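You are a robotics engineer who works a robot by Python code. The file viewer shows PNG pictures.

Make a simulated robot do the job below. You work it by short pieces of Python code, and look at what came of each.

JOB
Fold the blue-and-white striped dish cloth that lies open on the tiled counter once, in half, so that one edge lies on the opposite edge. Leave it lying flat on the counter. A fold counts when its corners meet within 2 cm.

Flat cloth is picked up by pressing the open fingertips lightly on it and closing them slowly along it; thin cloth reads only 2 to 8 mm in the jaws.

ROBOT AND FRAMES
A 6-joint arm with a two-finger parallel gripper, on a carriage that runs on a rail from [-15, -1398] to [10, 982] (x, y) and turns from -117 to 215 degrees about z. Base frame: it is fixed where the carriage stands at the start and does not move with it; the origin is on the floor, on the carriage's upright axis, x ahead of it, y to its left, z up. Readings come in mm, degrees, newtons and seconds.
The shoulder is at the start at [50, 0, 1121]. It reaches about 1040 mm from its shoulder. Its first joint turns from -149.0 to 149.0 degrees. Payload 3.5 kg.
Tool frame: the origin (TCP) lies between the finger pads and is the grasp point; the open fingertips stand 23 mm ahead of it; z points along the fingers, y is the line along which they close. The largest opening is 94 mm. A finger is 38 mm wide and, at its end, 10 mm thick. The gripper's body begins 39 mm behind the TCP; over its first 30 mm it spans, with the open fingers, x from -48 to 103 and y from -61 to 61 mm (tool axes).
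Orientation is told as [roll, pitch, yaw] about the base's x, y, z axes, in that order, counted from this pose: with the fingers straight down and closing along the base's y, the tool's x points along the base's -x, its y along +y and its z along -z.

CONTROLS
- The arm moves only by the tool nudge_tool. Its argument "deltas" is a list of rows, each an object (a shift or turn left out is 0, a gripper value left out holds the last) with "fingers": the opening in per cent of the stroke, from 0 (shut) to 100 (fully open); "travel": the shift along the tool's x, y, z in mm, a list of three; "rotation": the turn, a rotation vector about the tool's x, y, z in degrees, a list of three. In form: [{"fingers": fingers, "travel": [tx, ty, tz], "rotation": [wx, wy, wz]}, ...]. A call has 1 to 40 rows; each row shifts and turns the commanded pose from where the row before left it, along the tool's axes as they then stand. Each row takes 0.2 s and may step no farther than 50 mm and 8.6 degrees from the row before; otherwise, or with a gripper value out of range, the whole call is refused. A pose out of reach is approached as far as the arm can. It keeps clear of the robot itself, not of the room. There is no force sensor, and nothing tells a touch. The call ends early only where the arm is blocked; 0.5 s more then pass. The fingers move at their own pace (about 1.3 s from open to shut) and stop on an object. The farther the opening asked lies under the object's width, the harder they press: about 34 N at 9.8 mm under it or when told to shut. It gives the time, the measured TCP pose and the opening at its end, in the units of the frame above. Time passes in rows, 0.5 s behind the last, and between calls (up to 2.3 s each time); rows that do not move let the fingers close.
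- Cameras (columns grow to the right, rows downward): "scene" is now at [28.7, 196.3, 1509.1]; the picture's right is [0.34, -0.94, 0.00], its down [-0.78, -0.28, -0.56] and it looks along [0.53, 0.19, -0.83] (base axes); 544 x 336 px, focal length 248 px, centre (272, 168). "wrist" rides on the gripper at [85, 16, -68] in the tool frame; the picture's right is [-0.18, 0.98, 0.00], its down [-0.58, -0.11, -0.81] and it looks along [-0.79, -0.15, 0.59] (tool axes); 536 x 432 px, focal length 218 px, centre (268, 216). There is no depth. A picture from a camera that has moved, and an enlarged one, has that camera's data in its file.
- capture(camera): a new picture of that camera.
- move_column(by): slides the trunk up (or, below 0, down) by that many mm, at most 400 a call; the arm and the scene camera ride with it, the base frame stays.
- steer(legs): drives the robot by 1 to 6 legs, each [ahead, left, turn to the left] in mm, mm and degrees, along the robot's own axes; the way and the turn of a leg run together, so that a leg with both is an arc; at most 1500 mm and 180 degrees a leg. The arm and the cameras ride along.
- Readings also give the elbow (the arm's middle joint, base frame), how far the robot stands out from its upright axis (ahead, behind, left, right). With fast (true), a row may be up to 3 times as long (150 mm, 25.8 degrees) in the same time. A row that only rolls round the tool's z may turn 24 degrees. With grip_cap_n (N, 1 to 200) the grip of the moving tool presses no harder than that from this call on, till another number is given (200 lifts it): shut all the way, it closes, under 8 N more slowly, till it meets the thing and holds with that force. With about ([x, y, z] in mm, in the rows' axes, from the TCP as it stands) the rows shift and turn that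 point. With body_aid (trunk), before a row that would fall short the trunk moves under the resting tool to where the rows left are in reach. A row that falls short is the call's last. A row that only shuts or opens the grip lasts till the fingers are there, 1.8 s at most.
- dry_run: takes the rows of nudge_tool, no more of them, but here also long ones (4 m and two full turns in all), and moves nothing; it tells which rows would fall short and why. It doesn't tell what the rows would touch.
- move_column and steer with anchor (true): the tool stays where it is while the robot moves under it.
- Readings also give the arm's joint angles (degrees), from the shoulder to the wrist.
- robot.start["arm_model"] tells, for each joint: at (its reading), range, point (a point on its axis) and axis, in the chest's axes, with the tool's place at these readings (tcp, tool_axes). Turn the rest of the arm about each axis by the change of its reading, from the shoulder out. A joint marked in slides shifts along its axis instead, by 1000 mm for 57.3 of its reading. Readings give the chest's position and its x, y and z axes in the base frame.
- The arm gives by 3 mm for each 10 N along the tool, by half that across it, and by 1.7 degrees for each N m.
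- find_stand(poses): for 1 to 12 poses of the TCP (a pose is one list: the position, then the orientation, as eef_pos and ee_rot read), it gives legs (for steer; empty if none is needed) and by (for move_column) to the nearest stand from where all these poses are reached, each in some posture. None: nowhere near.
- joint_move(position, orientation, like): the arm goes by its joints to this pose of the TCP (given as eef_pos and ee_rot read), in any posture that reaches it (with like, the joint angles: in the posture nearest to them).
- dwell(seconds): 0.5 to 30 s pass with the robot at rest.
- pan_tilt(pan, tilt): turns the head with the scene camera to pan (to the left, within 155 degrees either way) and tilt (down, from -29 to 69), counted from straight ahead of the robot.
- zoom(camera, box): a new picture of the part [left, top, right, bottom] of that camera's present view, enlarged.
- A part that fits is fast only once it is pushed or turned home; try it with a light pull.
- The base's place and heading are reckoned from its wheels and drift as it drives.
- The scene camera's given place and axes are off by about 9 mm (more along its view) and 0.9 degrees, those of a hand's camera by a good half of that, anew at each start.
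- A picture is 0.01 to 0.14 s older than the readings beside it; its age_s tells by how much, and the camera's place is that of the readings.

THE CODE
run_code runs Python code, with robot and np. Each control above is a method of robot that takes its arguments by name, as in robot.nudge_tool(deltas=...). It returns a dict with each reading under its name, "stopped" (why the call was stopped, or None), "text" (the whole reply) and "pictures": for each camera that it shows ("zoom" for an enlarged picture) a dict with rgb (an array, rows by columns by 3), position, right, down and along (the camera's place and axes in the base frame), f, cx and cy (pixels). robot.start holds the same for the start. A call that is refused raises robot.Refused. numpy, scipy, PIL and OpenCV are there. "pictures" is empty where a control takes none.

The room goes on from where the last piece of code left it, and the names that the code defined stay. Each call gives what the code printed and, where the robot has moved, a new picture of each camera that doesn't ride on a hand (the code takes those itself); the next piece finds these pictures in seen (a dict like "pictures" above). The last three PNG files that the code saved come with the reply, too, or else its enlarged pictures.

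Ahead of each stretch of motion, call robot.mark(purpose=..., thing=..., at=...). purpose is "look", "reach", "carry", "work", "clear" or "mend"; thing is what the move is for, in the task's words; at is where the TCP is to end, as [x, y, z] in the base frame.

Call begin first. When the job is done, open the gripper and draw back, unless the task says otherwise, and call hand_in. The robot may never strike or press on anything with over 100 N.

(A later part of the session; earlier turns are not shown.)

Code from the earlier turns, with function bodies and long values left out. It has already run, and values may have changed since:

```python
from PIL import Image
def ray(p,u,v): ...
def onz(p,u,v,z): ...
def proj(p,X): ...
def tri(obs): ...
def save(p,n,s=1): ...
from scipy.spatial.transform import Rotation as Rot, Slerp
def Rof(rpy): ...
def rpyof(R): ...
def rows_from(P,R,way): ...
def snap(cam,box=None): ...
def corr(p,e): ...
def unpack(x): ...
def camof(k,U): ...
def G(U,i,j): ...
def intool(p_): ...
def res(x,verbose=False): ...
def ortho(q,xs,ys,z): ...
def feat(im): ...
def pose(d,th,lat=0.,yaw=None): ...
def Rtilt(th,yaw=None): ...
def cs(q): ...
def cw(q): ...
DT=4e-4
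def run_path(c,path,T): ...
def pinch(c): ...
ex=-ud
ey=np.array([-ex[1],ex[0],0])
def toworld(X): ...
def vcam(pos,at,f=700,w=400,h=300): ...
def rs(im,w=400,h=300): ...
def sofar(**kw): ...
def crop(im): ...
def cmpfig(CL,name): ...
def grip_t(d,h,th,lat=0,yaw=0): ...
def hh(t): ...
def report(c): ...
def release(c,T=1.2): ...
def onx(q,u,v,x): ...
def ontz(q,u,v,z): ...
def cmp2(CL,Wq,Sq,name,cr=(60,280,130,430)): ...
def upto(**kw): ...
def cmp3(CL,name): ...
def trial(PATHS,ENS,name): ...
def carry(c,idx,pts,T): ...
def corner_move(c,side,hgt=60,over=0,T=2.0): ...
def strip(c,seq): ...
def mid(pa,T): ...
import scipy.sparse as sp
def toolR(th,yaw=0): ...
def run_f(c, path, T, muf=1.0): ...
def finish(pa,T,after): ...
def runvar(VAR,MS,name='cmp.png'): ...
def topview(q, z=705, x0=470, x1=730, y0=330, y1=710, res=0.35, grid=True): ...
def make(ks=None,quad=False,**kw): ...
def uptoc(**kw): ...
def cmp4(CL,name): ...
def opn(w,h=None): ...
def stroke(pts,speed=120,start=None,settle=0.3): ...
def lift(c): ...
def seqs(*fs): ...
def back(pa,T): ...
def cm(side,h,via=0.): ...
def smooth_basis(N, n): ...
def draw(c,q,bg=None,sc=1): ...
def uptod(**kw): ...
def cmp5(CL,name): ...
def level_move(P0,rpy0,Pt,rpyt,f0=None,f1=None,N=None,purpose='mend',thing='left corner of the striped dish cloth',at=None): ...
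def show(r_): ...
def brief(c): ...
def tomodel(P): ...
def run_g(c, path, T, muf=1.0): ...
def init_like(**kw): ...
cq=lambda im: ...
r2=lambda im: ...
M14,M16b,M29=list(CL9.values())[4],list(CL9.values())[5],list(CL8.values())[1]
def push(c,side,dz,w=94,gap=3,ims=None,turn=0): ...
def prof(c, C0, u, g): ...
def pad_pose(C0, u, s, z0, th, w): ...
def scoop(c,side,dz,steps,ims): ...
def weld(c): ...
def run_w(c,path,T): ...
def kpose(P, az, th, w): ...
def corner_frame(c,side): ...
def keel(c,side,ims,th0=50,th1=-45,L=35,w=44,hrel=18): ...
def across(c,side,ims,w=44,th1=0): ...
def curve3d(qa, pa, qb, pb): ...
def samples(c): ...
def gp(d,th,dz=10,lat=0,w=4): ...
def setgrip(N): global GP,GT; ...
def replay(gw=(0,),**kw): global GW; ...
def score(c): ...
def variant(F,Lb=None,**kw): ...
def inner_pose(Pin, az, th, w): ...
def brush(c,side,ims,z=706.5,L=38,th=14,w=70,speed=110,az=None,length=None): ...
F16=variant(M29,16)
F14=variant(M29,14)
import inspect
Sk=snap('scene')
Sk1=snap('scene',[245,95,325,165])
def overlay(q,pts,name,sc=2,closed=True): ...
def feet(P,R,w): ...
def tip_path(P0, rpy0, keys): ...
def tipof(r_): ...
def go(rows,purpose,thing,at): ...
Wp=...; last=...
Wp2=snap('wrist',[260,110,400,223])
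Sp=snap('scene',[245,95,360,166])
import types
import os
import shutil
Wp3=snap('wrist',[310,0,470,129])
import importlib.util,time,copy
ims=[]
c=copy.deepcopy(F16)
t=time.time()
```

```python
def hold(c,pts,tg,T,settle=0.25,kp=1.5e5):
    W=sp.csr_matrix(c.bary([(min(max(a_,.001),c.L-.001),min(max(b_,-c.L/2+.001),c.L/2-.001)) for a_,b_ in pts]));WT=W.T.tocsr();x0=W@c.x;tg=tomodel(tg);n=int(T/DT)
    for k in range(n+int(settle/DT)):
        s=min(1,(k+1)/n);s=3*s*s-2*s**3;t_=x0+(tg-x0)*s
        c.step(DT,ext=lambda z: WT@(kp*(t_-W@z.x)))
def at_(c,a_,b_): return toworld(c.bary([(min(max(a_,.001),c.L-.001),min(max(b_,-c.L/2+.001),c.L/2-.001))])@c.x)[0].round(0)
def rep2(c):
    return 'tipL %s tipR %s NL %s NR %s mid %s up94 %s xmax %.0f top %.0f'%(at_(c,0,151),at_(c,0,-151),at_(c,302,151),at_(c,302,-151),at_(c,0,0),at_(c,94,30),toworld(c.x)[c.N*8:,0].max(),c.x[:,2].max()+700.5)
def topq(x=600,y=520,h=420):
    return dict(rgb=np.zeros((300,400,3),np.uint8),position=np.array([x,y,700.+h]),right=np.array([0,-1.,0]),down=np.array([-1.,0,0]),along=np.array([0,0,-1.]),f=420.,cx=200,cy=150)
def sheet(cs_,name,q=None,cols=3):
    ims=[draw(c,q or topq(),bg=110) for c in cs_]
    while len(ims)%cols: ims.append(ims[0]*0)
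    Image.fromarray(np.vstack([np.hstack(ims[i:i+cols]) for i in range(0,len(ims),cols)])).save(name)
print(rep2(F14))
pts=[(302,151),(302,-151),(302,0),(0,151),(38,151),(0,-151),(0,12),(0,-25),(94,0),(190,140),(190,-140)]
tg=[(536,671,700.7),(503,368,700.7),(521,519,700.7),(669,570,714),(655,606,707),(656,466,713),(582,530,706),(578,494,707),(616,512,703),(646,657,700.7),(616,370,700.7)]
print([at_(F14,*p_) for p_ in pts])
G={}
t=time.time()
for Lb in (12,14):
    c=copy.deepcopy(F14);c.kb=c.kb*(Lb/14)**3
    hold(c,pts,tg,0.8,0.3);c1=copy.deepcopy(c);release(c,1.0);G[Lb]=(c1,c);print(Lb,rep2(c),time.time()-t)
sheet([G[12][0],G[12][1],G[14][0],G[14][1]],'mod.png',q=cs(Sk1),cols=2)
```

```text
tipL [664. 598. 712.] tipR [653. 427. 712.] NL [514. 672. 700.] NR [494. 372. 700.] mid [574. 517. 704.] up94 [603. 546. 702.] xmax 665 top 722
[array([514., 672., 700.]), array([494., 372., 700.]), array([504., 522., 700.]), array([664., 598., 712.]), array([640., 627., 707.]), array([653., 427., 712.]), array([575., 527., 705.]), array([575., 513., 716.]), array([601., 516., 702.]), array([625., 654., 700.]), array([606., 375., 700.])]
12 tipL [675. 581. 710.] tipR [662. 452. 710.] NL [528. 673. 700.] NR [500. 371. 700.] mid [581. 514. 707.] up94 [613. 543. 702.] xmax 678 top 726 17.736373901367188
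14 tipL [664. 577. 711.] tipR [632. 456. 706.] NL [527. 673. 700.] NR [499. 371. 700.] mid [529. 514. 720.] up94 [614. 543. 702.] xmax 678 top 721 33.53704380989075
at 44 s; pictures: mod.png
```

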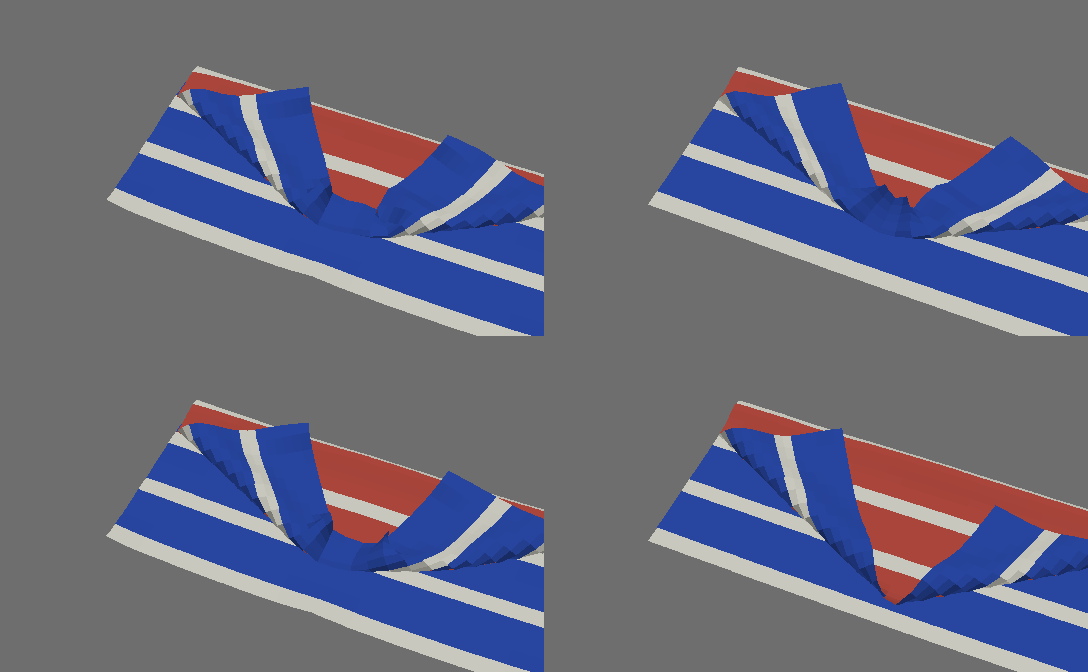

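```python
def replayR(c,log=True):
    out=[]
    c.anc=np.zeros((samples(c).shape[0],3))
    run_g(c,[[607,602,735,0,0,53,37],[607,602,708.5,0,0,53,37]],0.25)
    run_g(c,[[607,602,708.5,0,0,53,37],[619,591.5,710.5,0,0,53,6]],0.7)
    n=weld(c);out.append(copy.deepcopy(c));print(' pinch',n,rep2(c))
    run_w(c,[[619,591.5,710.5,0,0,53,6],[630,589,713.5,-11,0,53,6],[648,587,718.5,-17.5,0,53,6],[655,585,723.5,-22,0,53,6],[665,582,727,-24.2,0,53,6],[665,582,727,-24.2,0,53,6]],1.2)
    out.append(copy.deepcopy(c));print(' shift',rep2(c))
    c.anc[:]=0
    run_g(c,[[665,582,727,-24.2,0,53,6],[671.8,576.8,730,-26,0,53,22],[671.8,576.8,730,-26,0,53,22]],0.5)
    print(' open',rep2(c))
    run_g(c,[[671.8,576.8,730,-26,0,53,22],[671.8,576.8,765,-26,0,53,22]],0.4);release(c,0.6)
    out.append(copy.deepcopy(c));print(' free',rep2(c));return out
t=time.time()
c=copy.deepcopy(G[12][0]);c.kb=c.kb*(11/12)**3;release(c,0.6);G[11]=(None,c);print(rep2(c))
o11=replayR(copy.deepcopy(c));print(time.time()-t)
sheet([c]+o11,'mod.png',q=topq(610,560,300),cols=2)
```

```text
tipL [674. 578. 707.] tipR [661. 457. 712.] NL [528. 673. 700.] NR [500. 371. 700.] mid [581. 514. 707.] up94 [613. 543. 702.] xmax 678 top 725
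 pinch 21 tipL [677. 579. 706.] tipR [661. 450. 710.] NL [528. 673. 700.] NR [500. 371. 700.] mid [582. 511. 704.] up94 [614. 542. 702.] xmax 678 top 726
 shift tipL [714. 577. 700.] tipR [663. 442. 707.] NL [528. 673. 700.] NR [500. 371. 700.] mid [598. 492. 716.] up94 [629. 547. 703.] xmax 693 top 743
 open tipL [716. 579. 700.] tipR [663. 441. 710.] NL [528. 673. 700.] NR [500. 371. 700.] mid [597. 492. 715.] up94 [630. 547. 702.] xmax 696 top 733
 free tipL [717. 578. 700.] tipR [662. 438. 712.] NL [528. 673. 700.] NR [500. 371. 700.] mid [597. 496. 717.] up94 [628. 547. 702.] xmax 689 top 730
34.359612464904785
at 44 s; pictures: mod.png
```

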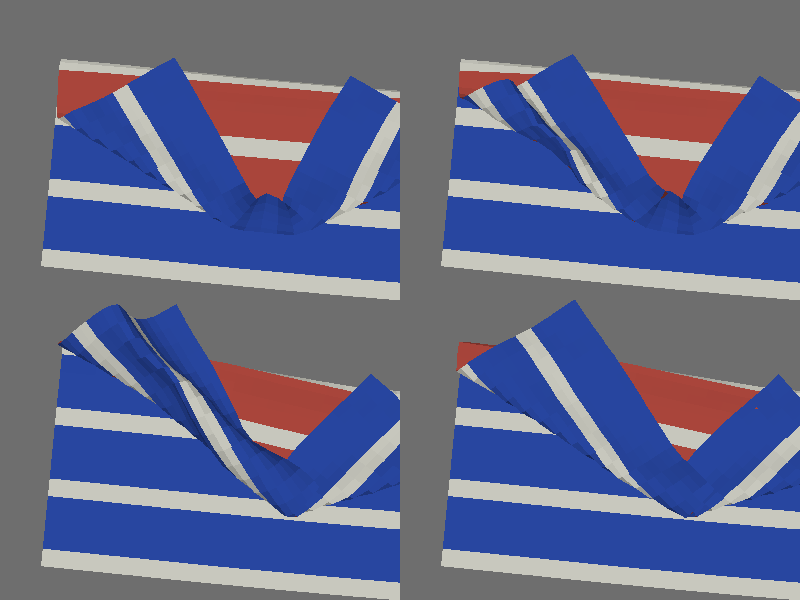

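```python
am=robot.start['arm_model'];print(am)
print(last['joint angles'])
def plan(P0,rpy0,tipxy,Rt,f1=None,N=None,via=None):
    P0=np.array(P0,float);Ra=Rof(rpy0);T0=P0+23*Ra[:,2]
    ang=Rot.from_matrix(Ra.T@Rt).magnitude()*180/np.pi
    if N is None: N=int(max(1,np.ceil(np.linalg.norm(np.array(tipxy)-T0[:2])/28),np.ceil(ang/6.0)))
    sl=Slerp([0,1],Rot.from_matrix([Ra,Rt]));keys=[]
    for i in range(1,N+1):
        s=i/N;e=0.5*s+0.5*(3*s*s-2*s**3);xy=T0[:2]+(np.array(tipxy)-T0[:2])*e
        keys.append((xy[0],xy[1],sl(e).as_matrix(),f1))
    return tip_path(P0,rpy0,keys)
for th in (40,45,50,55):
    s=''
    for az in (135,140,145,150,155,160,165):
        rows,way=plan(last['eef_pos'],last['ee_rot'],(712,588),Rof([th,0,az-90]))
        d=robot.dry_run(deltas=rows)['text'];s+=' %d:%s'%(az,'ok' if d.startswith('every') else 'no')
    print(th,s)
print(d)
```

```text
{'at': [-4.18, 0.0, 3.38, 2.26, -0.01, -90.0, 4.18], 'range': [[-147.0, 147.0], [0.0, 0.0], [0.0, 14.0], [0.0, 14.0], [-164.0, 164.0], [-115.0, 115.0], [-172.0, 172.0]], 'point': [[50.0, 0.0, -110.0], [50.0, 0.0, 0.0], [388.1, 24.7, 0.0], [447.4, 29.0, 0.0], [447.4, 29.0, 0.0], [547.1, 36.3, 0.0], [547.1, 36.3, -65.0]], 'axis': [[0.0, 0.0, -1.0], [0.0, 0.0, 0.0], [0.9973, 0.0729, 0.0], [0.9973, 0.0729, 0.0], [0.9973, 0.0729, 0.0], [0.0729, -0.9973, 0.0001], [0.0, -0.0001, -1.0]], 'slides': [False, False, True, True, False, False, False], 'tcp': [547.1, 36.3, -172.0], 'tool_axes': [[-1.0, 0.0, 0.0], [0.0, 1.0, -0.0001], [0.0, -0.0001, -1.0]]}
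[-35.7, 0.0, 8.4, 7.5, -25.1, -82.6, -16.4]
40  135:ok 140:ok 145:ok 150:ok 155:no 160:no 165:no
45  135:no 140:no 145:no 150:no 155:no 160:no 165:no
50  135:no 140:no 145:no 150:no 155:no 160:no 165:no
55  135:no 140:no 145:no 150:no 155:no 160:no 165:no
would fall short: row 10, 11, 12, 13, 14 (row 10: joint 5 at its end (1 is at the shoulder); short by 5.0 mm and 2.0 degrees; no clear posture reaches the last pose from here; with body_aid the robot looks for a place from which the rows are in reach)
at 44 s; pictures: scene
```

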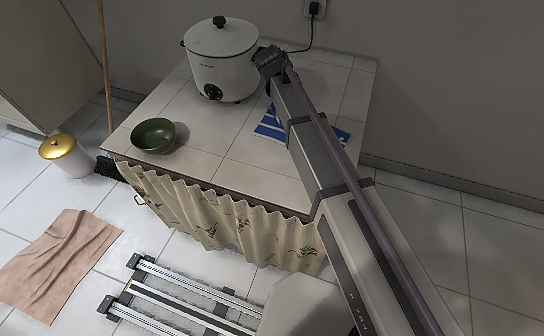

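```python
for th,az in ((45,135),(45,145),(50,135),(42,148)):
    rows,way=plan(last['eef_pos'],last['ee_rot'],(712,588),Rof([th,0,az-90]))
    print(th,az,len(rows),way[-1][0].round(0),robot.dry_run(deltas=rows)['text'])
print(last['elbow'],last['chest position'],last['eef_pos'][2]-172*Rof(last['ee_rot'])[2,2])
```

```text
45 135 12 [724. 576. 819.] would fall short: row 12 (row 12: the arm would meet the robot's body; short by 6.0 mm and 2.0 degrees; no clear posture reaches the last pose from here; with body_aid the robot looks for a place from which the rows are in reach)
45 145 12 [725. 579. 819.] would fall short: row 12 (row 12: the arm would meet the robot's body; short by 7.0 mm and 3.0 degrees; no clear posture reaches the last pose from here; with body_aid the robot looks for a place from which the rows are in reach)
50 135 13 [724. 576. 830.] would fall short: row 12, 13 (row 12: the arm would meet the robot's body; short by 8.0 mm and 3.0 degrees; no clear posture reaches the last pose from here; with body_aid the robot looks for a place from which the rows are in reach)
42 148 12 [725. 580. 812.] every row is in reach
[522.2, 573.1, 941.6] [1.5, 237.3, 938.6] 940.256978931474
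at 44 s; pictures: scene
```

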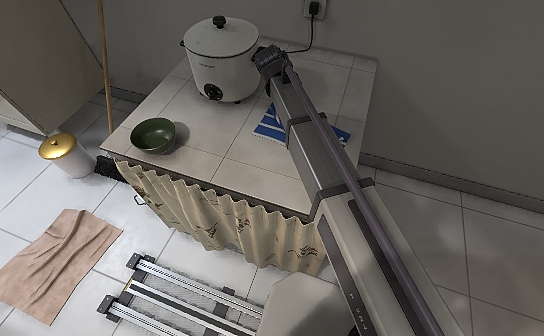

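```python
rows,way=plan(last['eef_pos'],last['ee_rot'],(718,589),Rof([41.5,0,58]))
r=go(rows,'mend','left corner of the striped dish cloth',[731,581,736])
if r:
    last=r
    Wq=snap('wrist');save(Wq,'Wq.png',2)
    uv=proj(cw(Wq),[693,592,715]);print(uv,cw(Wq)['position'])
    Wq1=snap('wrist',[uv[0]-60,max(0,uv[1]-48),uv[0]+60,max(0,uv[1]-48)+96]);save(Wq1,'Wq1.png',2)
    Sq=snap('scene',[245,90,365,164]); save(Sq,'Sq.png',2)
```

```text
{'t': 47.3, 'eef_pos': [730.6, 580.8, 810.2], 'ee_rot': [41.5, -0.1, 57.9], 'grip_width': 20.3, 'trunk travel left (down, up)': [-464.0, 506.0], 'stopped': None} [1.0, -0.004, 0.0] []
tips [717.7 588.9 793. ]
[216.00546517 110.38071979] [708.71771015 489.52886933 872.18944369]
at 47 s; pictures: scene, Wq.png, Wq1.png, Sq.png
```

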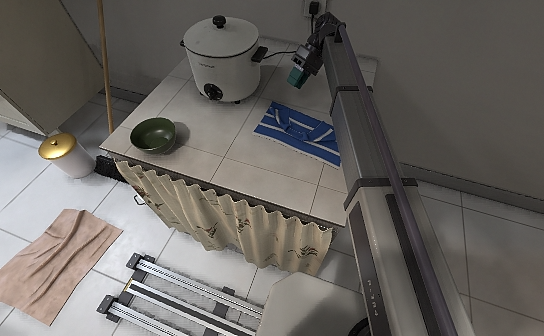

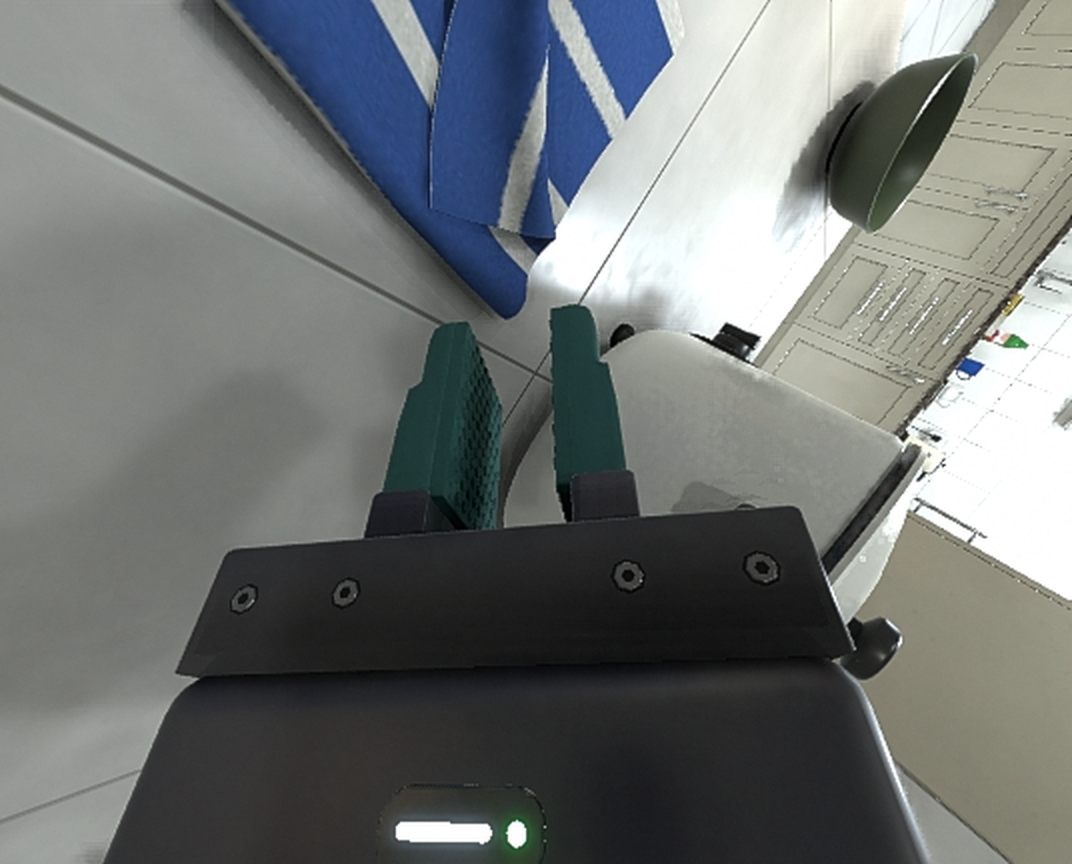

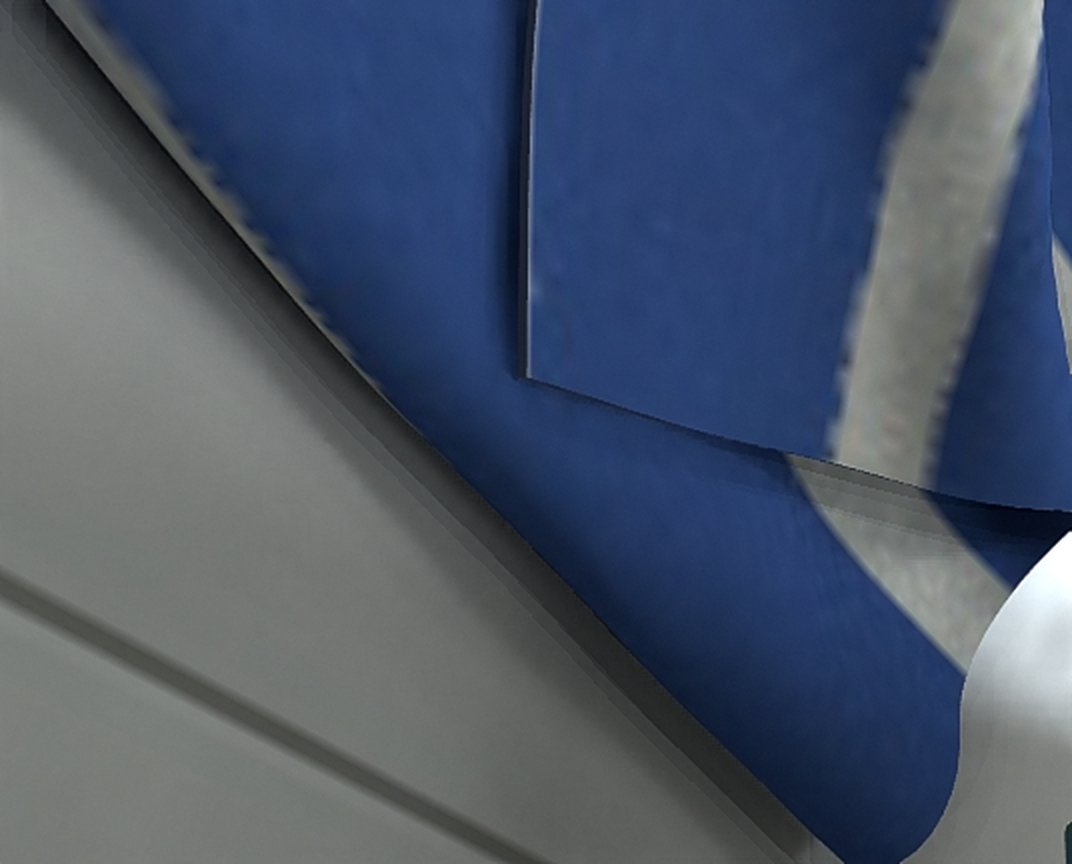

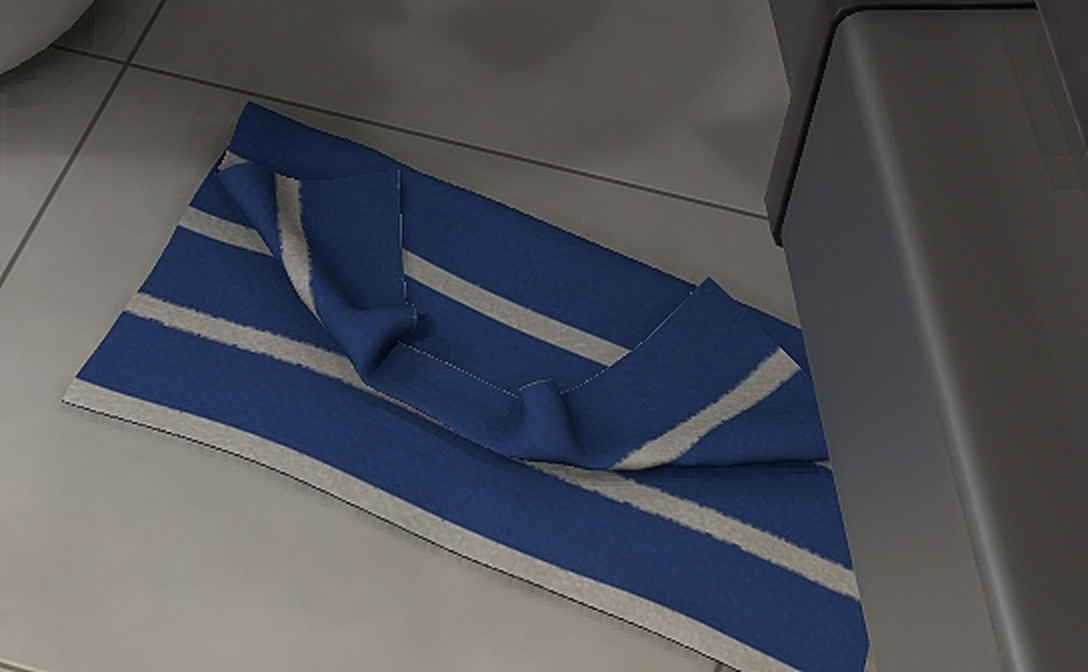

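```python
Sq1=snap('scene',[270,100,304,121]); save(Sq1,'Sq1.png',2)
Sq2=snap('scene',[306,112,340,133]); save(Sq2,'Sq2.png',2)
a=cw(Wq1);s=cs(Sq)
print('tipL',tri([(a,527/2,378/2),(s,399/2,169/2)]))
print('stripe/side',tri([(a,830/2,461/2),(s,301/2,178/2),(cw(Wp2),526/2,516/2)]))
print('stripe/side2',tri([(a,932/2,490/2),(s,276/2,175/2),(cw(Wp2),594/2,598/2)]))
print('NL',onz(s,62/2,401/2,701))
# outline of the main fold: tangent planes from two sides
def tangent(q,p1,p2):
    o,d1=ray(q,p1[0]/2,p1[1]/2);_,d2=ray(q,p2[0]/2,p2[1]/2);n=np.cross(d1,d2);n/=np.linalg.norm(n);return n,n@o
for nm,q,p1,p2 in [('wristfar',a,(380,390),(600,618)),('wristnear',cw(Wp2),(0,68),(165,326)),('scene',s,(370,148),(460,187))]:
    n,d=tangent(q,p1,p2);print(nm,n.round(3),[round((d-n[1]*590-n[2]*z)/n[0],1) for z in (703,707,711,715)])
for z in (708,711,714): print(z,'tipR',onz(s,710/2,278/2,z).round(1),'sil',onz(s,697/2,287/2,z).round(1),onz(s,735/2,302/2,z).round(1))
```

```text
tipL (array([689.75204589, 589.78291951, 713.49058471]), [0.09859777637636329, 0.0985977763761731])
stripe/side (array([676.88371961, 626.24136124, 708.4374335 ]), [0.28342740061110533, 0.7146348355065959, 0.8920437082486656])
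stripe/side2 (array([672.77399842, 635.63625943, 712.20807322]), [0.6673175686305125, 1.2818830057408999, 0.8672159822262273])
NL [544.4129548  674.12599955 701.        ]
wristfar [ 0.971 -0.174 -0.165] [np.float64(697.8), np.float64(698.5), np.float64(699.2), np.float64(699.9)]
wristnear [ 0.733 -0.139  0.666] [np.float64(702.3), np.float64(698.7), np.float64(695.1), np.float64(691.4)]
scene [-0.691  0.167 -0.704] [np.float64(704.7), np.float64(700.6), np.float64(696.5), np.float64(692.4)]
708 tipR [677.3 462.6 708. ] sil [671.  466.2 708. ] [668. 451. 708.]
711 tipR [674.1 462.5 711. ] sil [667.9 466.1 711. ] [664.9 451.  711. ]
714 tipR [671.  462.3 714. ] sil [664.8 465.9 714. ] [661.8 450.9 714. ]
at 47 s; pictures: Sq1.png, Sq2.png
```

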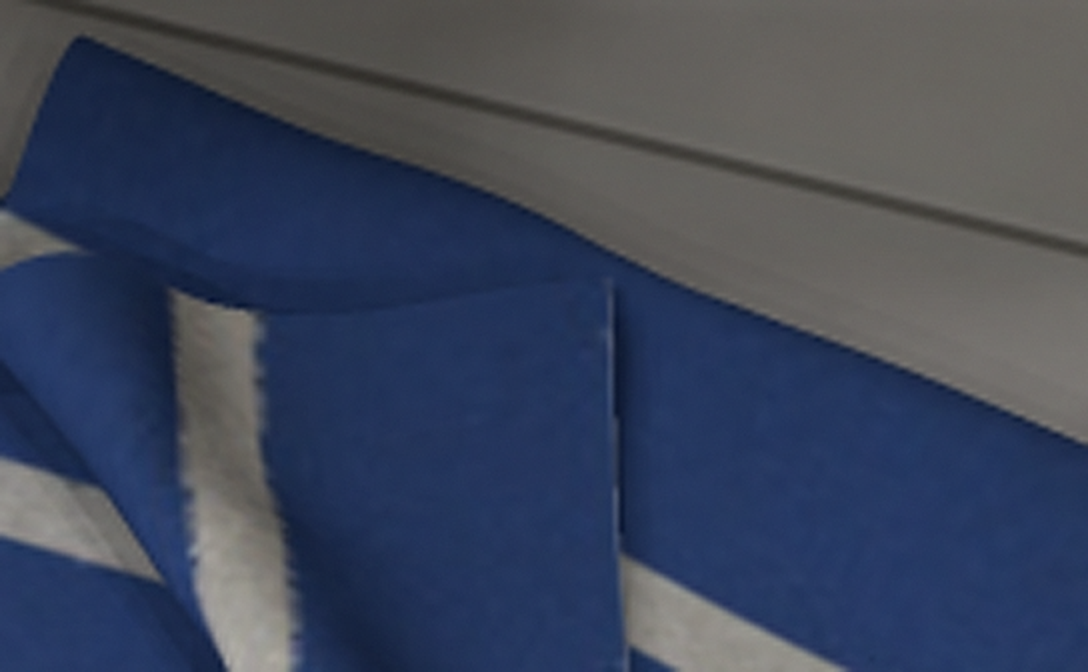

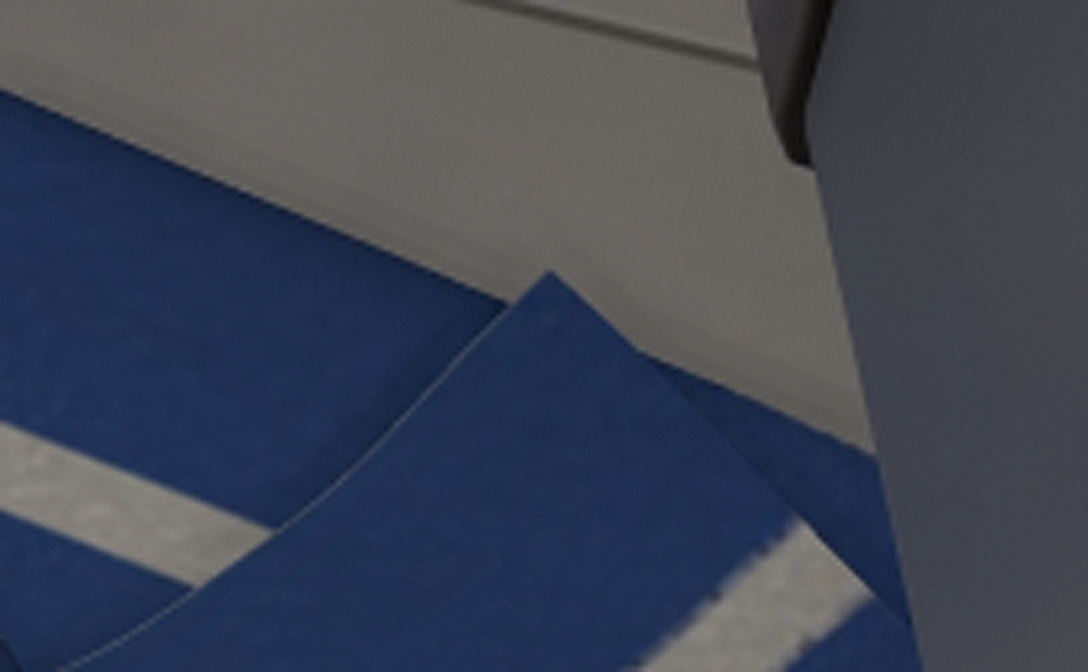

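```python
Sq3=snap('scene',[248,96,346,170]);print(Sq3['f'],Sq3['rgb'].shape)
Image.fromarray(topview(cs(Sq3),z=703,x0=480,x1=730,y0=340,y1=700,res=0.33)).save('tv.png')
Image.fromarray(topview(cs(Sp),z=703,x0=480,x1=730,y0=340,y1=700,res=0.33)).save('tv2.png')
```

```text
1125.1 (336, 544, 3)
at 47 s; pictures: tv.png, tv2.png
```

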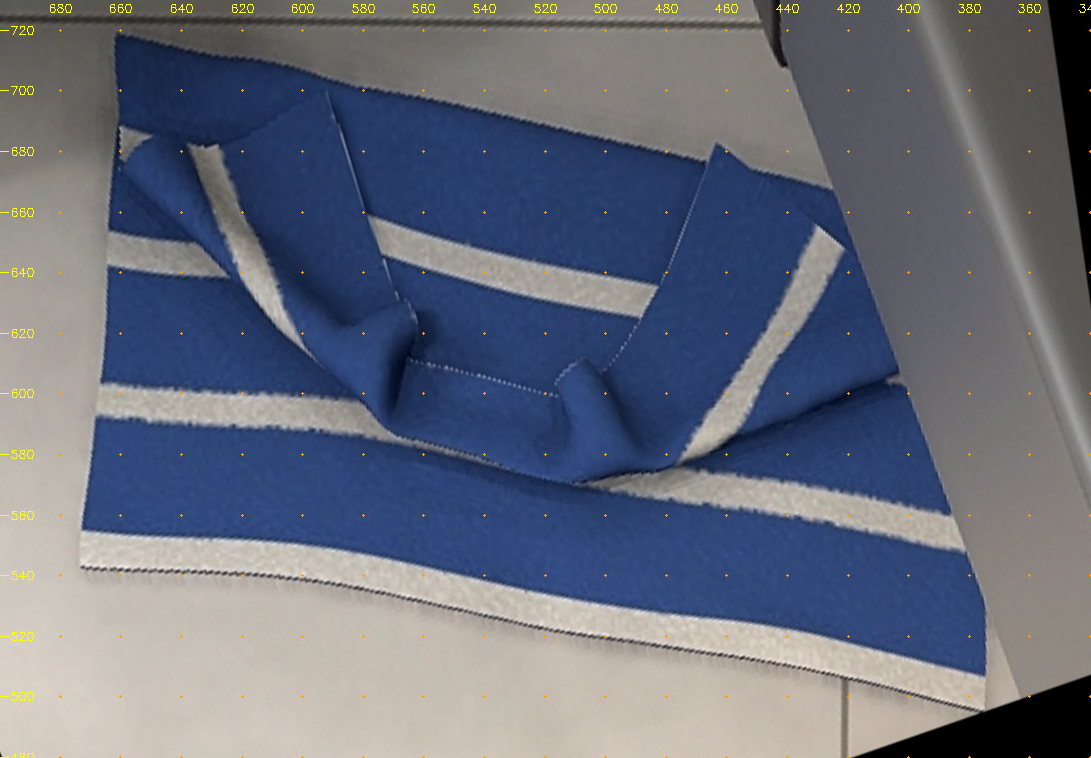

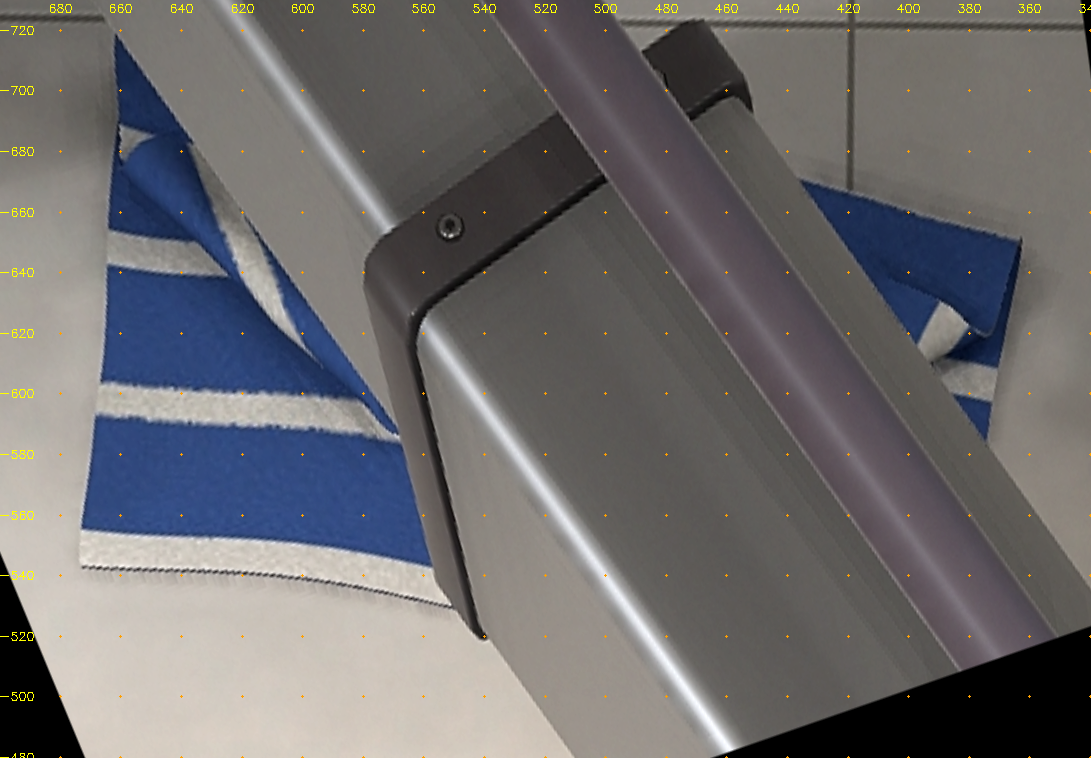

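```python
Cloth=type(M14);Cloth2=type(F16)
def make(src,N,Lb,kind,kd,mu=0.5,muc=0.8,diag=0,th=2.0):
    c=(Cloth if kind=='q' else Cloth2)(N=N,Lb=Lb,ke=4e5,mu=mu,muc=muc,th=th,diag=diag)
    uv=np.clip(c.uv,[.001,-150.999],[301.999,150.999]);c.x=np.asarray(src.bary([tuple(p_) for p_ in uv])@src.x)
    # spread the layers a little so that the sides are told right
    c.x[:,2]=c.x[:,2]*1.0+np.interp(c.uv[:,0],[0,60,140,170,302],[3,2,1.5,0,0])
    c.ke=np.where(c.l0>1.1*c.h,kd,4e5);return c
src=G[12][0];t=time.time();H={}
print(M14.uv[:3],type(M14.Q))
for key in [(21,14,'q',3e4),(21,17,'q',3e4),(21,12,'h',3e4)]:
    c=make(src,*key);hold(c,pts,tg,0.1,0.4);release(c,1.2);H[key]=c
    X=toworld(c.x).reshape(c.N,c.N,3);print(key,rep2(c),'loop',X[7:14,10,2].max().round(1),round(time.time()-t))
sheet(list(H.values()),'mod.png',q=cs(Sk1),cols=2)
```

```text
[[   0.         -151.        ]
 [   0.         -127.76923077]
 [   0.         -104.53846154]] <class 'scipy.sparse._csr.csr_matrix'>
(21, 14, 'q', 30000.0) tipL [666. 571. 703.] tipR [592. 370. 704.] NL [531. 672. 700.] NR [502. 371. 700.] mid [576. 519. 704.] up94 [610. 544. 702.] xmax 682 top 721 loop 702.5 7
(21, 17, 'q', 30000.0) tipL [668. 579. 703.] tipR [592. 367. 704.] NL [532. 672. 700.] NR [502. 371. 700.] mid [583. 517. 704.] up94 [610. 544. 702.] xmax 682 top 726 loop 702.5 14
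(21, 12, 'h', 30000.0) tipL [668. 574. 707.] tipR [591. 371. 704.] NL [531. 672. 700.] NR [502. 371. 700.] mid [578. 516. 704.] up94 [613. 543. 702.] xmax 681 top 723 loop 709.0 23
at 47 s; pictures: mod.png
```

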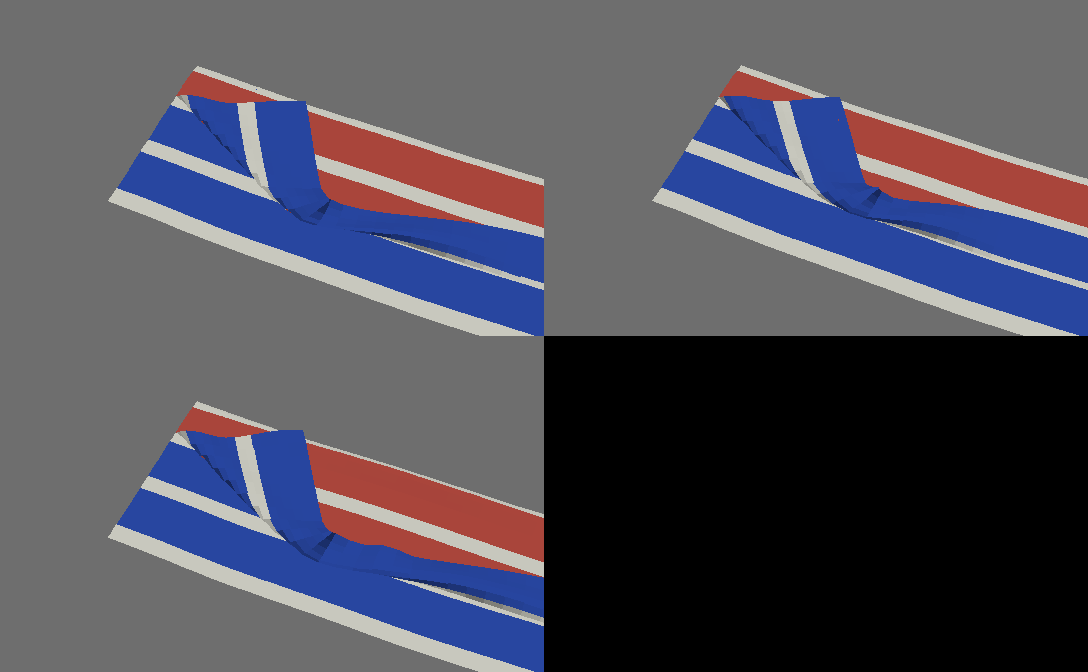

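```python
for dg in (0,1,2):
    print(dg,Cloth(N=3,diag=dg).T.tolist())
t=time.time();H={}
for key in [(21,15,'h',3e4,0.5,0.8,2),(21,15,'h',1e4,0.5,0.8,2),(17,15,'h',3e4,0.5,0.8,2),(21,20,'q',3e4,0.5,0.8,2)]:
    c=make(src,*key);hold(c,pts,tg,0.1,0.4);release(c,1.2);H[key]=c
    X=toworld(c.x).reshape(c.N,c.N,3);print(key,rep2(c),'loop',X[c.N//3:2*c.N//3,c.N//2,2].max().round(1),round(time.time()-t))
sheet(list(H.values()),'mod.png',q=cs(Sk1),cols=2)
```

```text
0 [[0, 3, 4], [0, 4, 1], [1, 4, 5], [1, 5, 2], [3, 6, 7], [3, 7, 4], [4, 7, 8], [4, 8, 5]]
1 [[0, 3, 1], [3, 4, 1], [1, 4, 2], [4, 5, 2], [3, 6, 4], [6, 7, 4], [4, 7, 5], [7, 8, 5]]
2 [[0, 3, 4], [0, 4, 1], [1, 4, 2], [4, 5, 2], [3, 6, 4], [6, 7, 4], [4, 7, 8], [4, 8, 5]]
(21, 15, 'h', 30000.0, 0.5, 0.8, 2) tipL [659. 586. 710.] tipR [652. 449. 712.] NL [531. 672. 700.] NR [502. 371. 700.] mid [576. 515. 706.] up94 [613. 543. 702.] xmax 681 top 729 loop 708.3 9
(21, 15, 'h', 10000.0, 0.5, 0.8, 2) tipL [563. 552. 702.] tipR [578. 511. 702.] NL [730. 649. 702.] NR [613. 581. 701.] mid [535. 531. 711.] up94 [564. 559. 712.] xmax 734 top 738 loop 732.8 17
(17, 15, 'h', 30000.0, 0.5, 0.8, 2) tipL [633. 554. 704.] tipR [625. 469. 704.] NL [531. 672. 700.] NR [503. 371. 700.] mid [517. 522. 702.] up94 [614. 543. 702.] xmax 682 top 715 loop 707.0 23
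(21, 20, 'q', 30000.0, 0.5, 0.8, 2) tipL [636. 642. 704.] tipR [632. 480. 704.] NL [532. 672. 700.] NR [502. 370. 700.] mid [575. 518. 704.] up94 [611. 544. 702.] xmax 682 top 724 loop 702.5 29
at 47 s; pictures: mod.png
```

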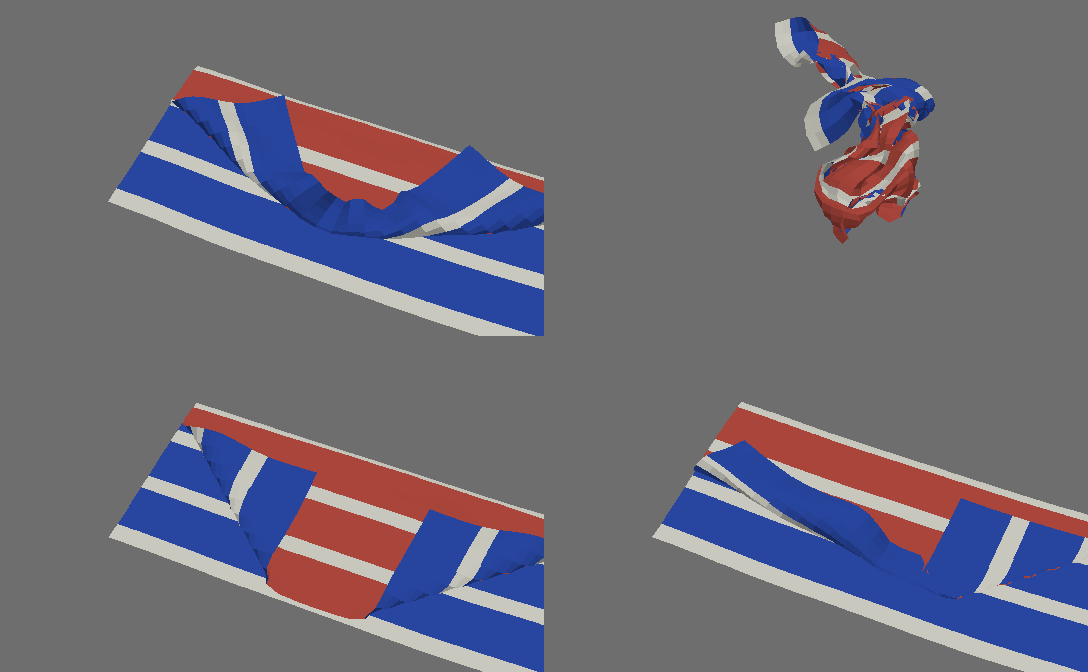

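```python
Sq4=snap('scene',[265,106,299,136]); save(Sq4,'Sq4.png',2)
Wq2=snap('wrist',[200,0,350,121]); save(Wq2,'Wq2.png',2)
Sq5=snap('scene',[282,118,322,146]); save(Sq5,'Sq5.png',2)
```

```text
at 47 s; pictures: Sq4.png, Wq2.png, Sq5.png
```

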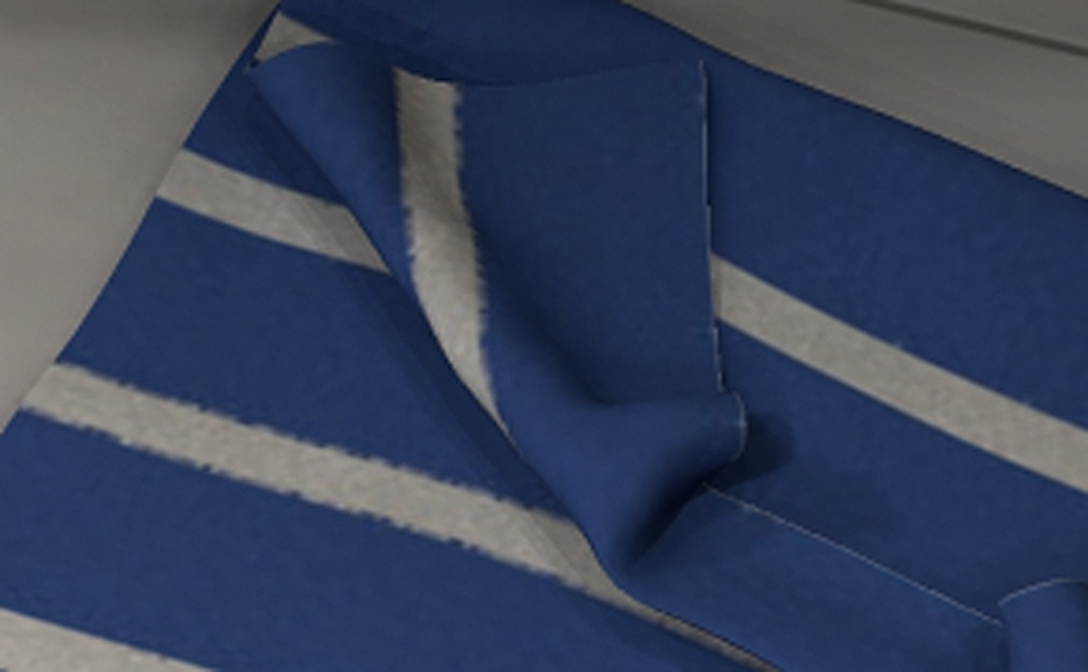

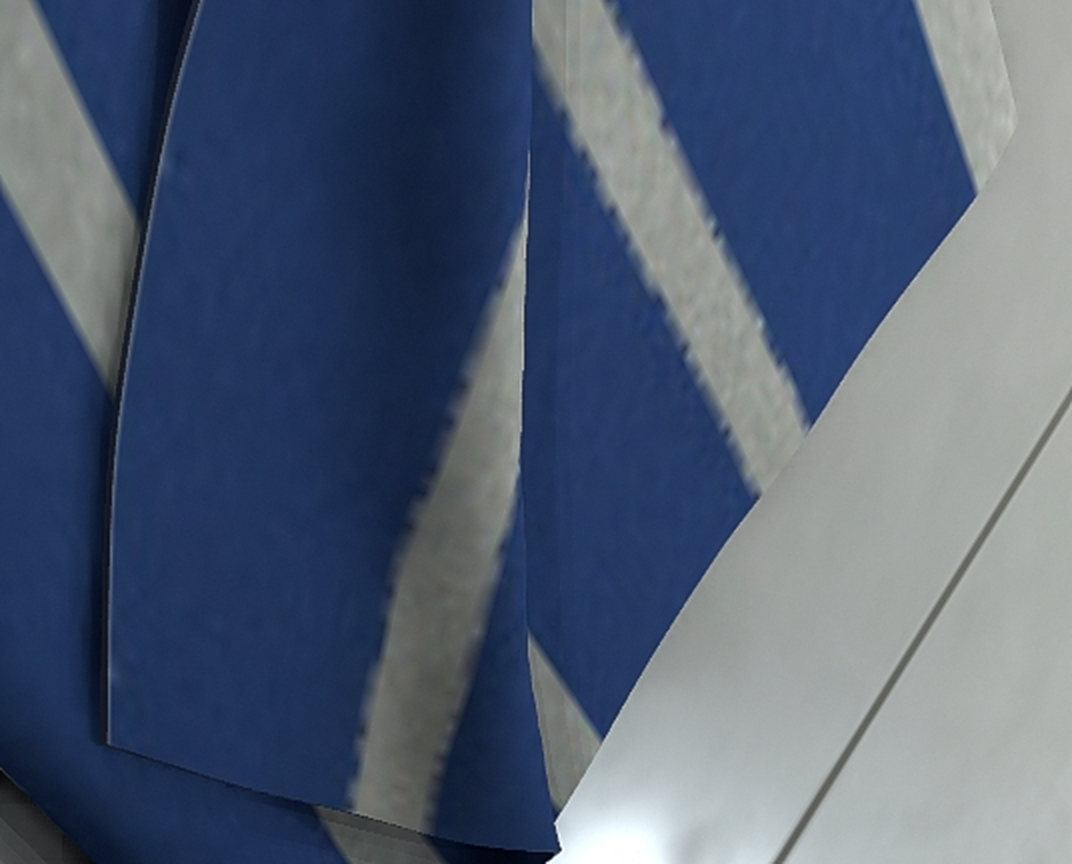

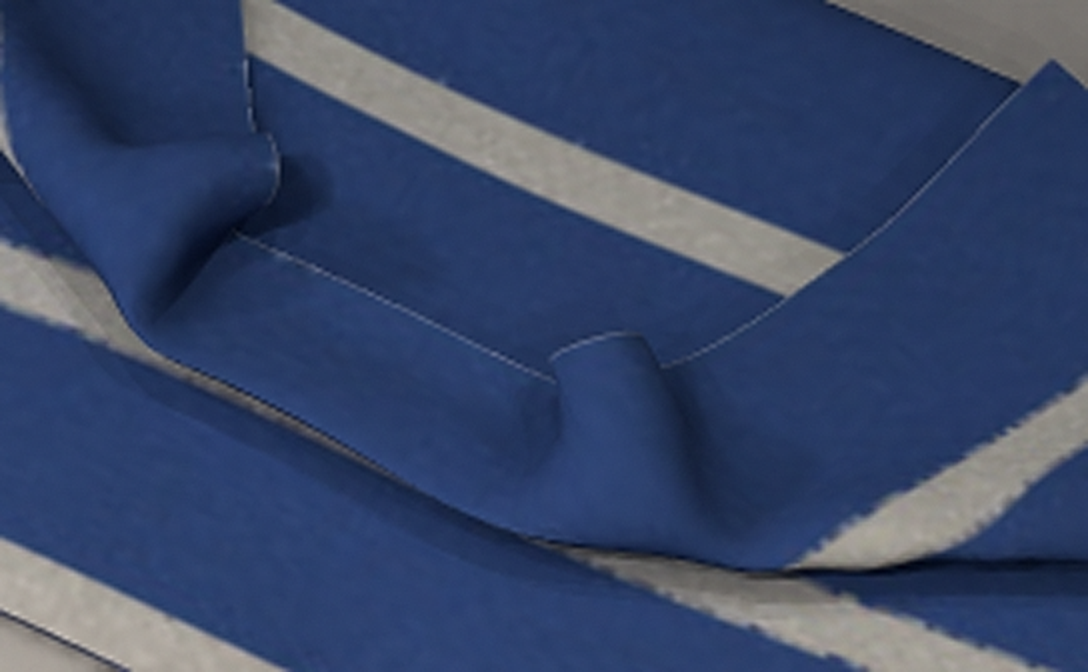

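```python
a=cw(Wq2);s=cs(Sq4);p2=cw(Wp2);p3=cw(Wp3)
pa=[(353,808),(372,680),(395,560),(425,495),(462,390),(500,290),(524,215)]
pb=[(461,84),(461,150),(468,210),(480,260),(486,330),(492,390),(500,420),(514,442)]
pc=[(526,516),(600,445),(700,350),(800,260),(890,195),(960,135),(1020,70),(1060,18)]
C1=curve3d(a,pa,s,pb);C2=curve3d(a,pa,p2,pc)
n2=np.array([-0.74,0.67]);t2=np.array([0.67,0.74]);O=np.array([628,616])
for C_ in (C1,C2): print(np.c_[C_[:,:3],(C_[:,:2]-O)@n2,(C_[:,:2]-O)@t2].round(1))
print('kink edge',curve3d(s,[(722,392),(738,393),(746,425),(738,455)],p3,[(275,440),(330,350),(390,250),(430,262)]))
print('hem edge',tri([(s,707/2,486/2),(p3,425/2,245/2)]),curve3d(p3,[(425,245),(400,130),(375,10)],s,[(690,478),(707,486),(850,552),(1000,622)]))
print('hem corner',tri([(s,622/2,572/2),(p3,870/2,95/2)]))
print('valley',tri([(s,600/2,403/2),(p3,490/2,570/2)]), tri([(s,722/2,392/2),(p3,275/2,440/2)]))
```

```text
[[676.6 625.4 709.  -29.7  39.5]
 [663.5 620.7 706.9 -23.1  27.3]
 [651.8 615.7 706.4 -17.8  15.7]
 [645.4 612.9 709.2 -15.    9.4]
 [636.  608.7 711.7 -10.8  -0. ]
 [627.3 605.5 713.7  -6.5  -8.2]
 [621.2 603.1 714.4  -3.6 -14.1]]
[[676.4 627.1 707.5 -28.4  40.6]
 [662.9 622.4 704.7 -21.5  28.1]
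 [650.9 617.9 703.5 -15.7  16.7]
 [644.8 614.2 707.6 -13.6   9.9]
 [635.3 609.8 710.2  -9.6   0.3]
 [626.5 606.7 712.   -5.1  -7.9]
 [620.5 604.  713.3  -2.5 -13.9]]
kink edge [[616.8 564.7 717.9   0. ]
 [603.3 559.2 732.5   0. ]
 [606.8 559.2 722.8   0.8]
 [609.7 560.6 713.2   0.8]]
hem edge (array([610.45465414, 564.15810257, 704.22322595]), [0.11727866063001577, 0.11727866063016652]) [[610.5 564.1 704.2   0. ]
 [609.  557.4 704.    0. ]
 [607.5 551.  704.    0. ]]
hem corner (array([587.82765892, 571.66250412, 706.39802818]), [0.91515965326418, 0.9151596532642202])
valley (array([612.65855114, 582.53817956, 713.76162801]), [0.24725295673256487, 0.24725295673240522]) (array([620.39738639, 565.9961385 , 714.20424756]), [0.4428383882422727, 0.44283838824212646])
at 47 s; pictures: none, as the robot has not moved
```

```python
s=cs(Sk)
print('counter back corners',onz(s,755/2,117/2,700).round(0),onz(s,560/2,82/2,700).round(0))
print('cable',[onz(s,u/2,v/2,705).round(0) for u,v in [(535,106),(570,104)]])
s=cs(Sq4)
for z in (705,708): print(z,[onz(s,u/2,v/2,z).round(1)[:2] for u,v in [(440,345),(514,445),(570,520),(618,588),(700,635),(765,668)]])
th=-18;yaw=66;w=52
Rp=Rof([th,0,yaw]);edge=np.array([575,577.,0]);tc=edge-w/2*Rp[:,1];print(tc,Rp.round(2))
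rows,way=plan(last['eef_pos'],last['ee_rot'],tc[:2],Rp,f1=w/0.94);print(len(rows),robot.dry_run(deltas=rows)['text'],way[-1][0], min((p_[0]+23*p_[1][:,2])[2] for p_ in way))
P_=np.r_[tc[:2],706-w/2*Rp[2,1]]-23*Rp[:,2];print(P_)
overlay(cs(Sq),feet(P_,Rp,w),'ov.png')
```

```text
counter back corners [1128.  322.  700.] [1121.  762.  700.]
cable [array([1002.,  781.,  705.]), array([1034.,  711.,  705.])]
705 [array([624.5, 611.3]), array([608.2, 594.1]), array([596.3, 581.5]), array([585.6, 570.7]), array([580.7, 556.5]), array([577.7, 545.6])]
708 [array([621.6, 610.4]), array([605.4, 593.4]), array([593.6, 580.8]), array([583., 570.]), array([578.1, 555.9]), array([575.1, 545. ])]
[597.58966737 566.94243209   8.03444185] [[-0.41 -0.87  0.28]
 [-0.91  0.39 -0.13]
 [ 0.   -0.31 -0.95]]
10 every row is in reach [591.09674273 569.8332684  775.43846697] 744.2515633448525
[591.09674273 569.8332684  735.90874173]
at 47 s; pictures: scene, ov.png
```

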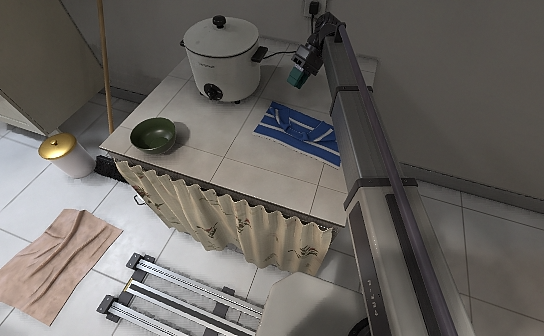

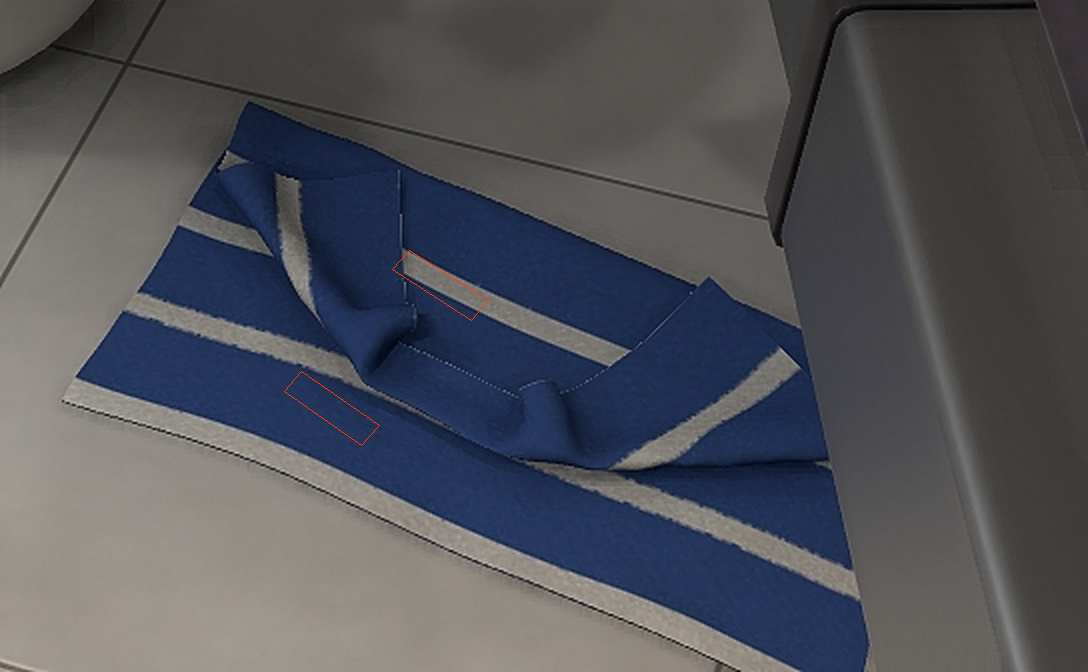

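```python
th=-18;yaw=62;w=56
Rp=Rof([th,0,yaw]);edge=np.array([578,581.,0]);tc=edge-w/2*Rp[:,1]
zt=707-w/2*Rp[2,1]-23*Rp[2,2]
rows,way=plan(last['eef_pos'],last['ee_rot'],tc[:2],Rp,f1=w/0.94)
r=go(rows,'mend','upper layer of the striped dish cloth',np.r_[way[-1][0][:2],zt])
if r:
    Wr0=snap('wrist');save(Wr0,'Wr0.png',2)
    def edge_of(r_,s):
        R=Rof(r_['ee_rot']);return np.array(r_['eef_pos'])+R@[0,s*r_['grip_width']/2,23]
    dz=707.3-edge_of(r,1)[2];print(dz)
    last=robot.move_column(by=float(dz));show(last);print(edge_of(last,1),edge_of(last,-1))
    Wr=snap('wrist');save(Wr,'Wr.png',2)
```

```text
{'t': 49.8, 'eef_pos': [597.5, 573.3, 776.4], 'ee_rot': [-18.2, 0.2, 61.9], 'grip_width': 56.5, 'trunk travel left (down, up)': [-464.0, 506.0], 'stopped': None} [1.0, -0.004, 0.0] []
tips [603.8 569.8 754.6]
-38.42736823627013
{'t': 50.9, 'eef_pos': [596.8, 572.3, 736.9], 'ee_rot': [-18.2, 0.2, 61.9], 'grip_width': 56.5, 'trunk travel left (down, up)': [-426.0, 544.0], 'stopped': None} [1.0, -0.004, 0.0] []
[579.41312388 581.46235229 706.22736824] [626.78890444 556.23587169 723.87418362]
at 51 s; pictures: scene, Wr0.png, Wr.png
```

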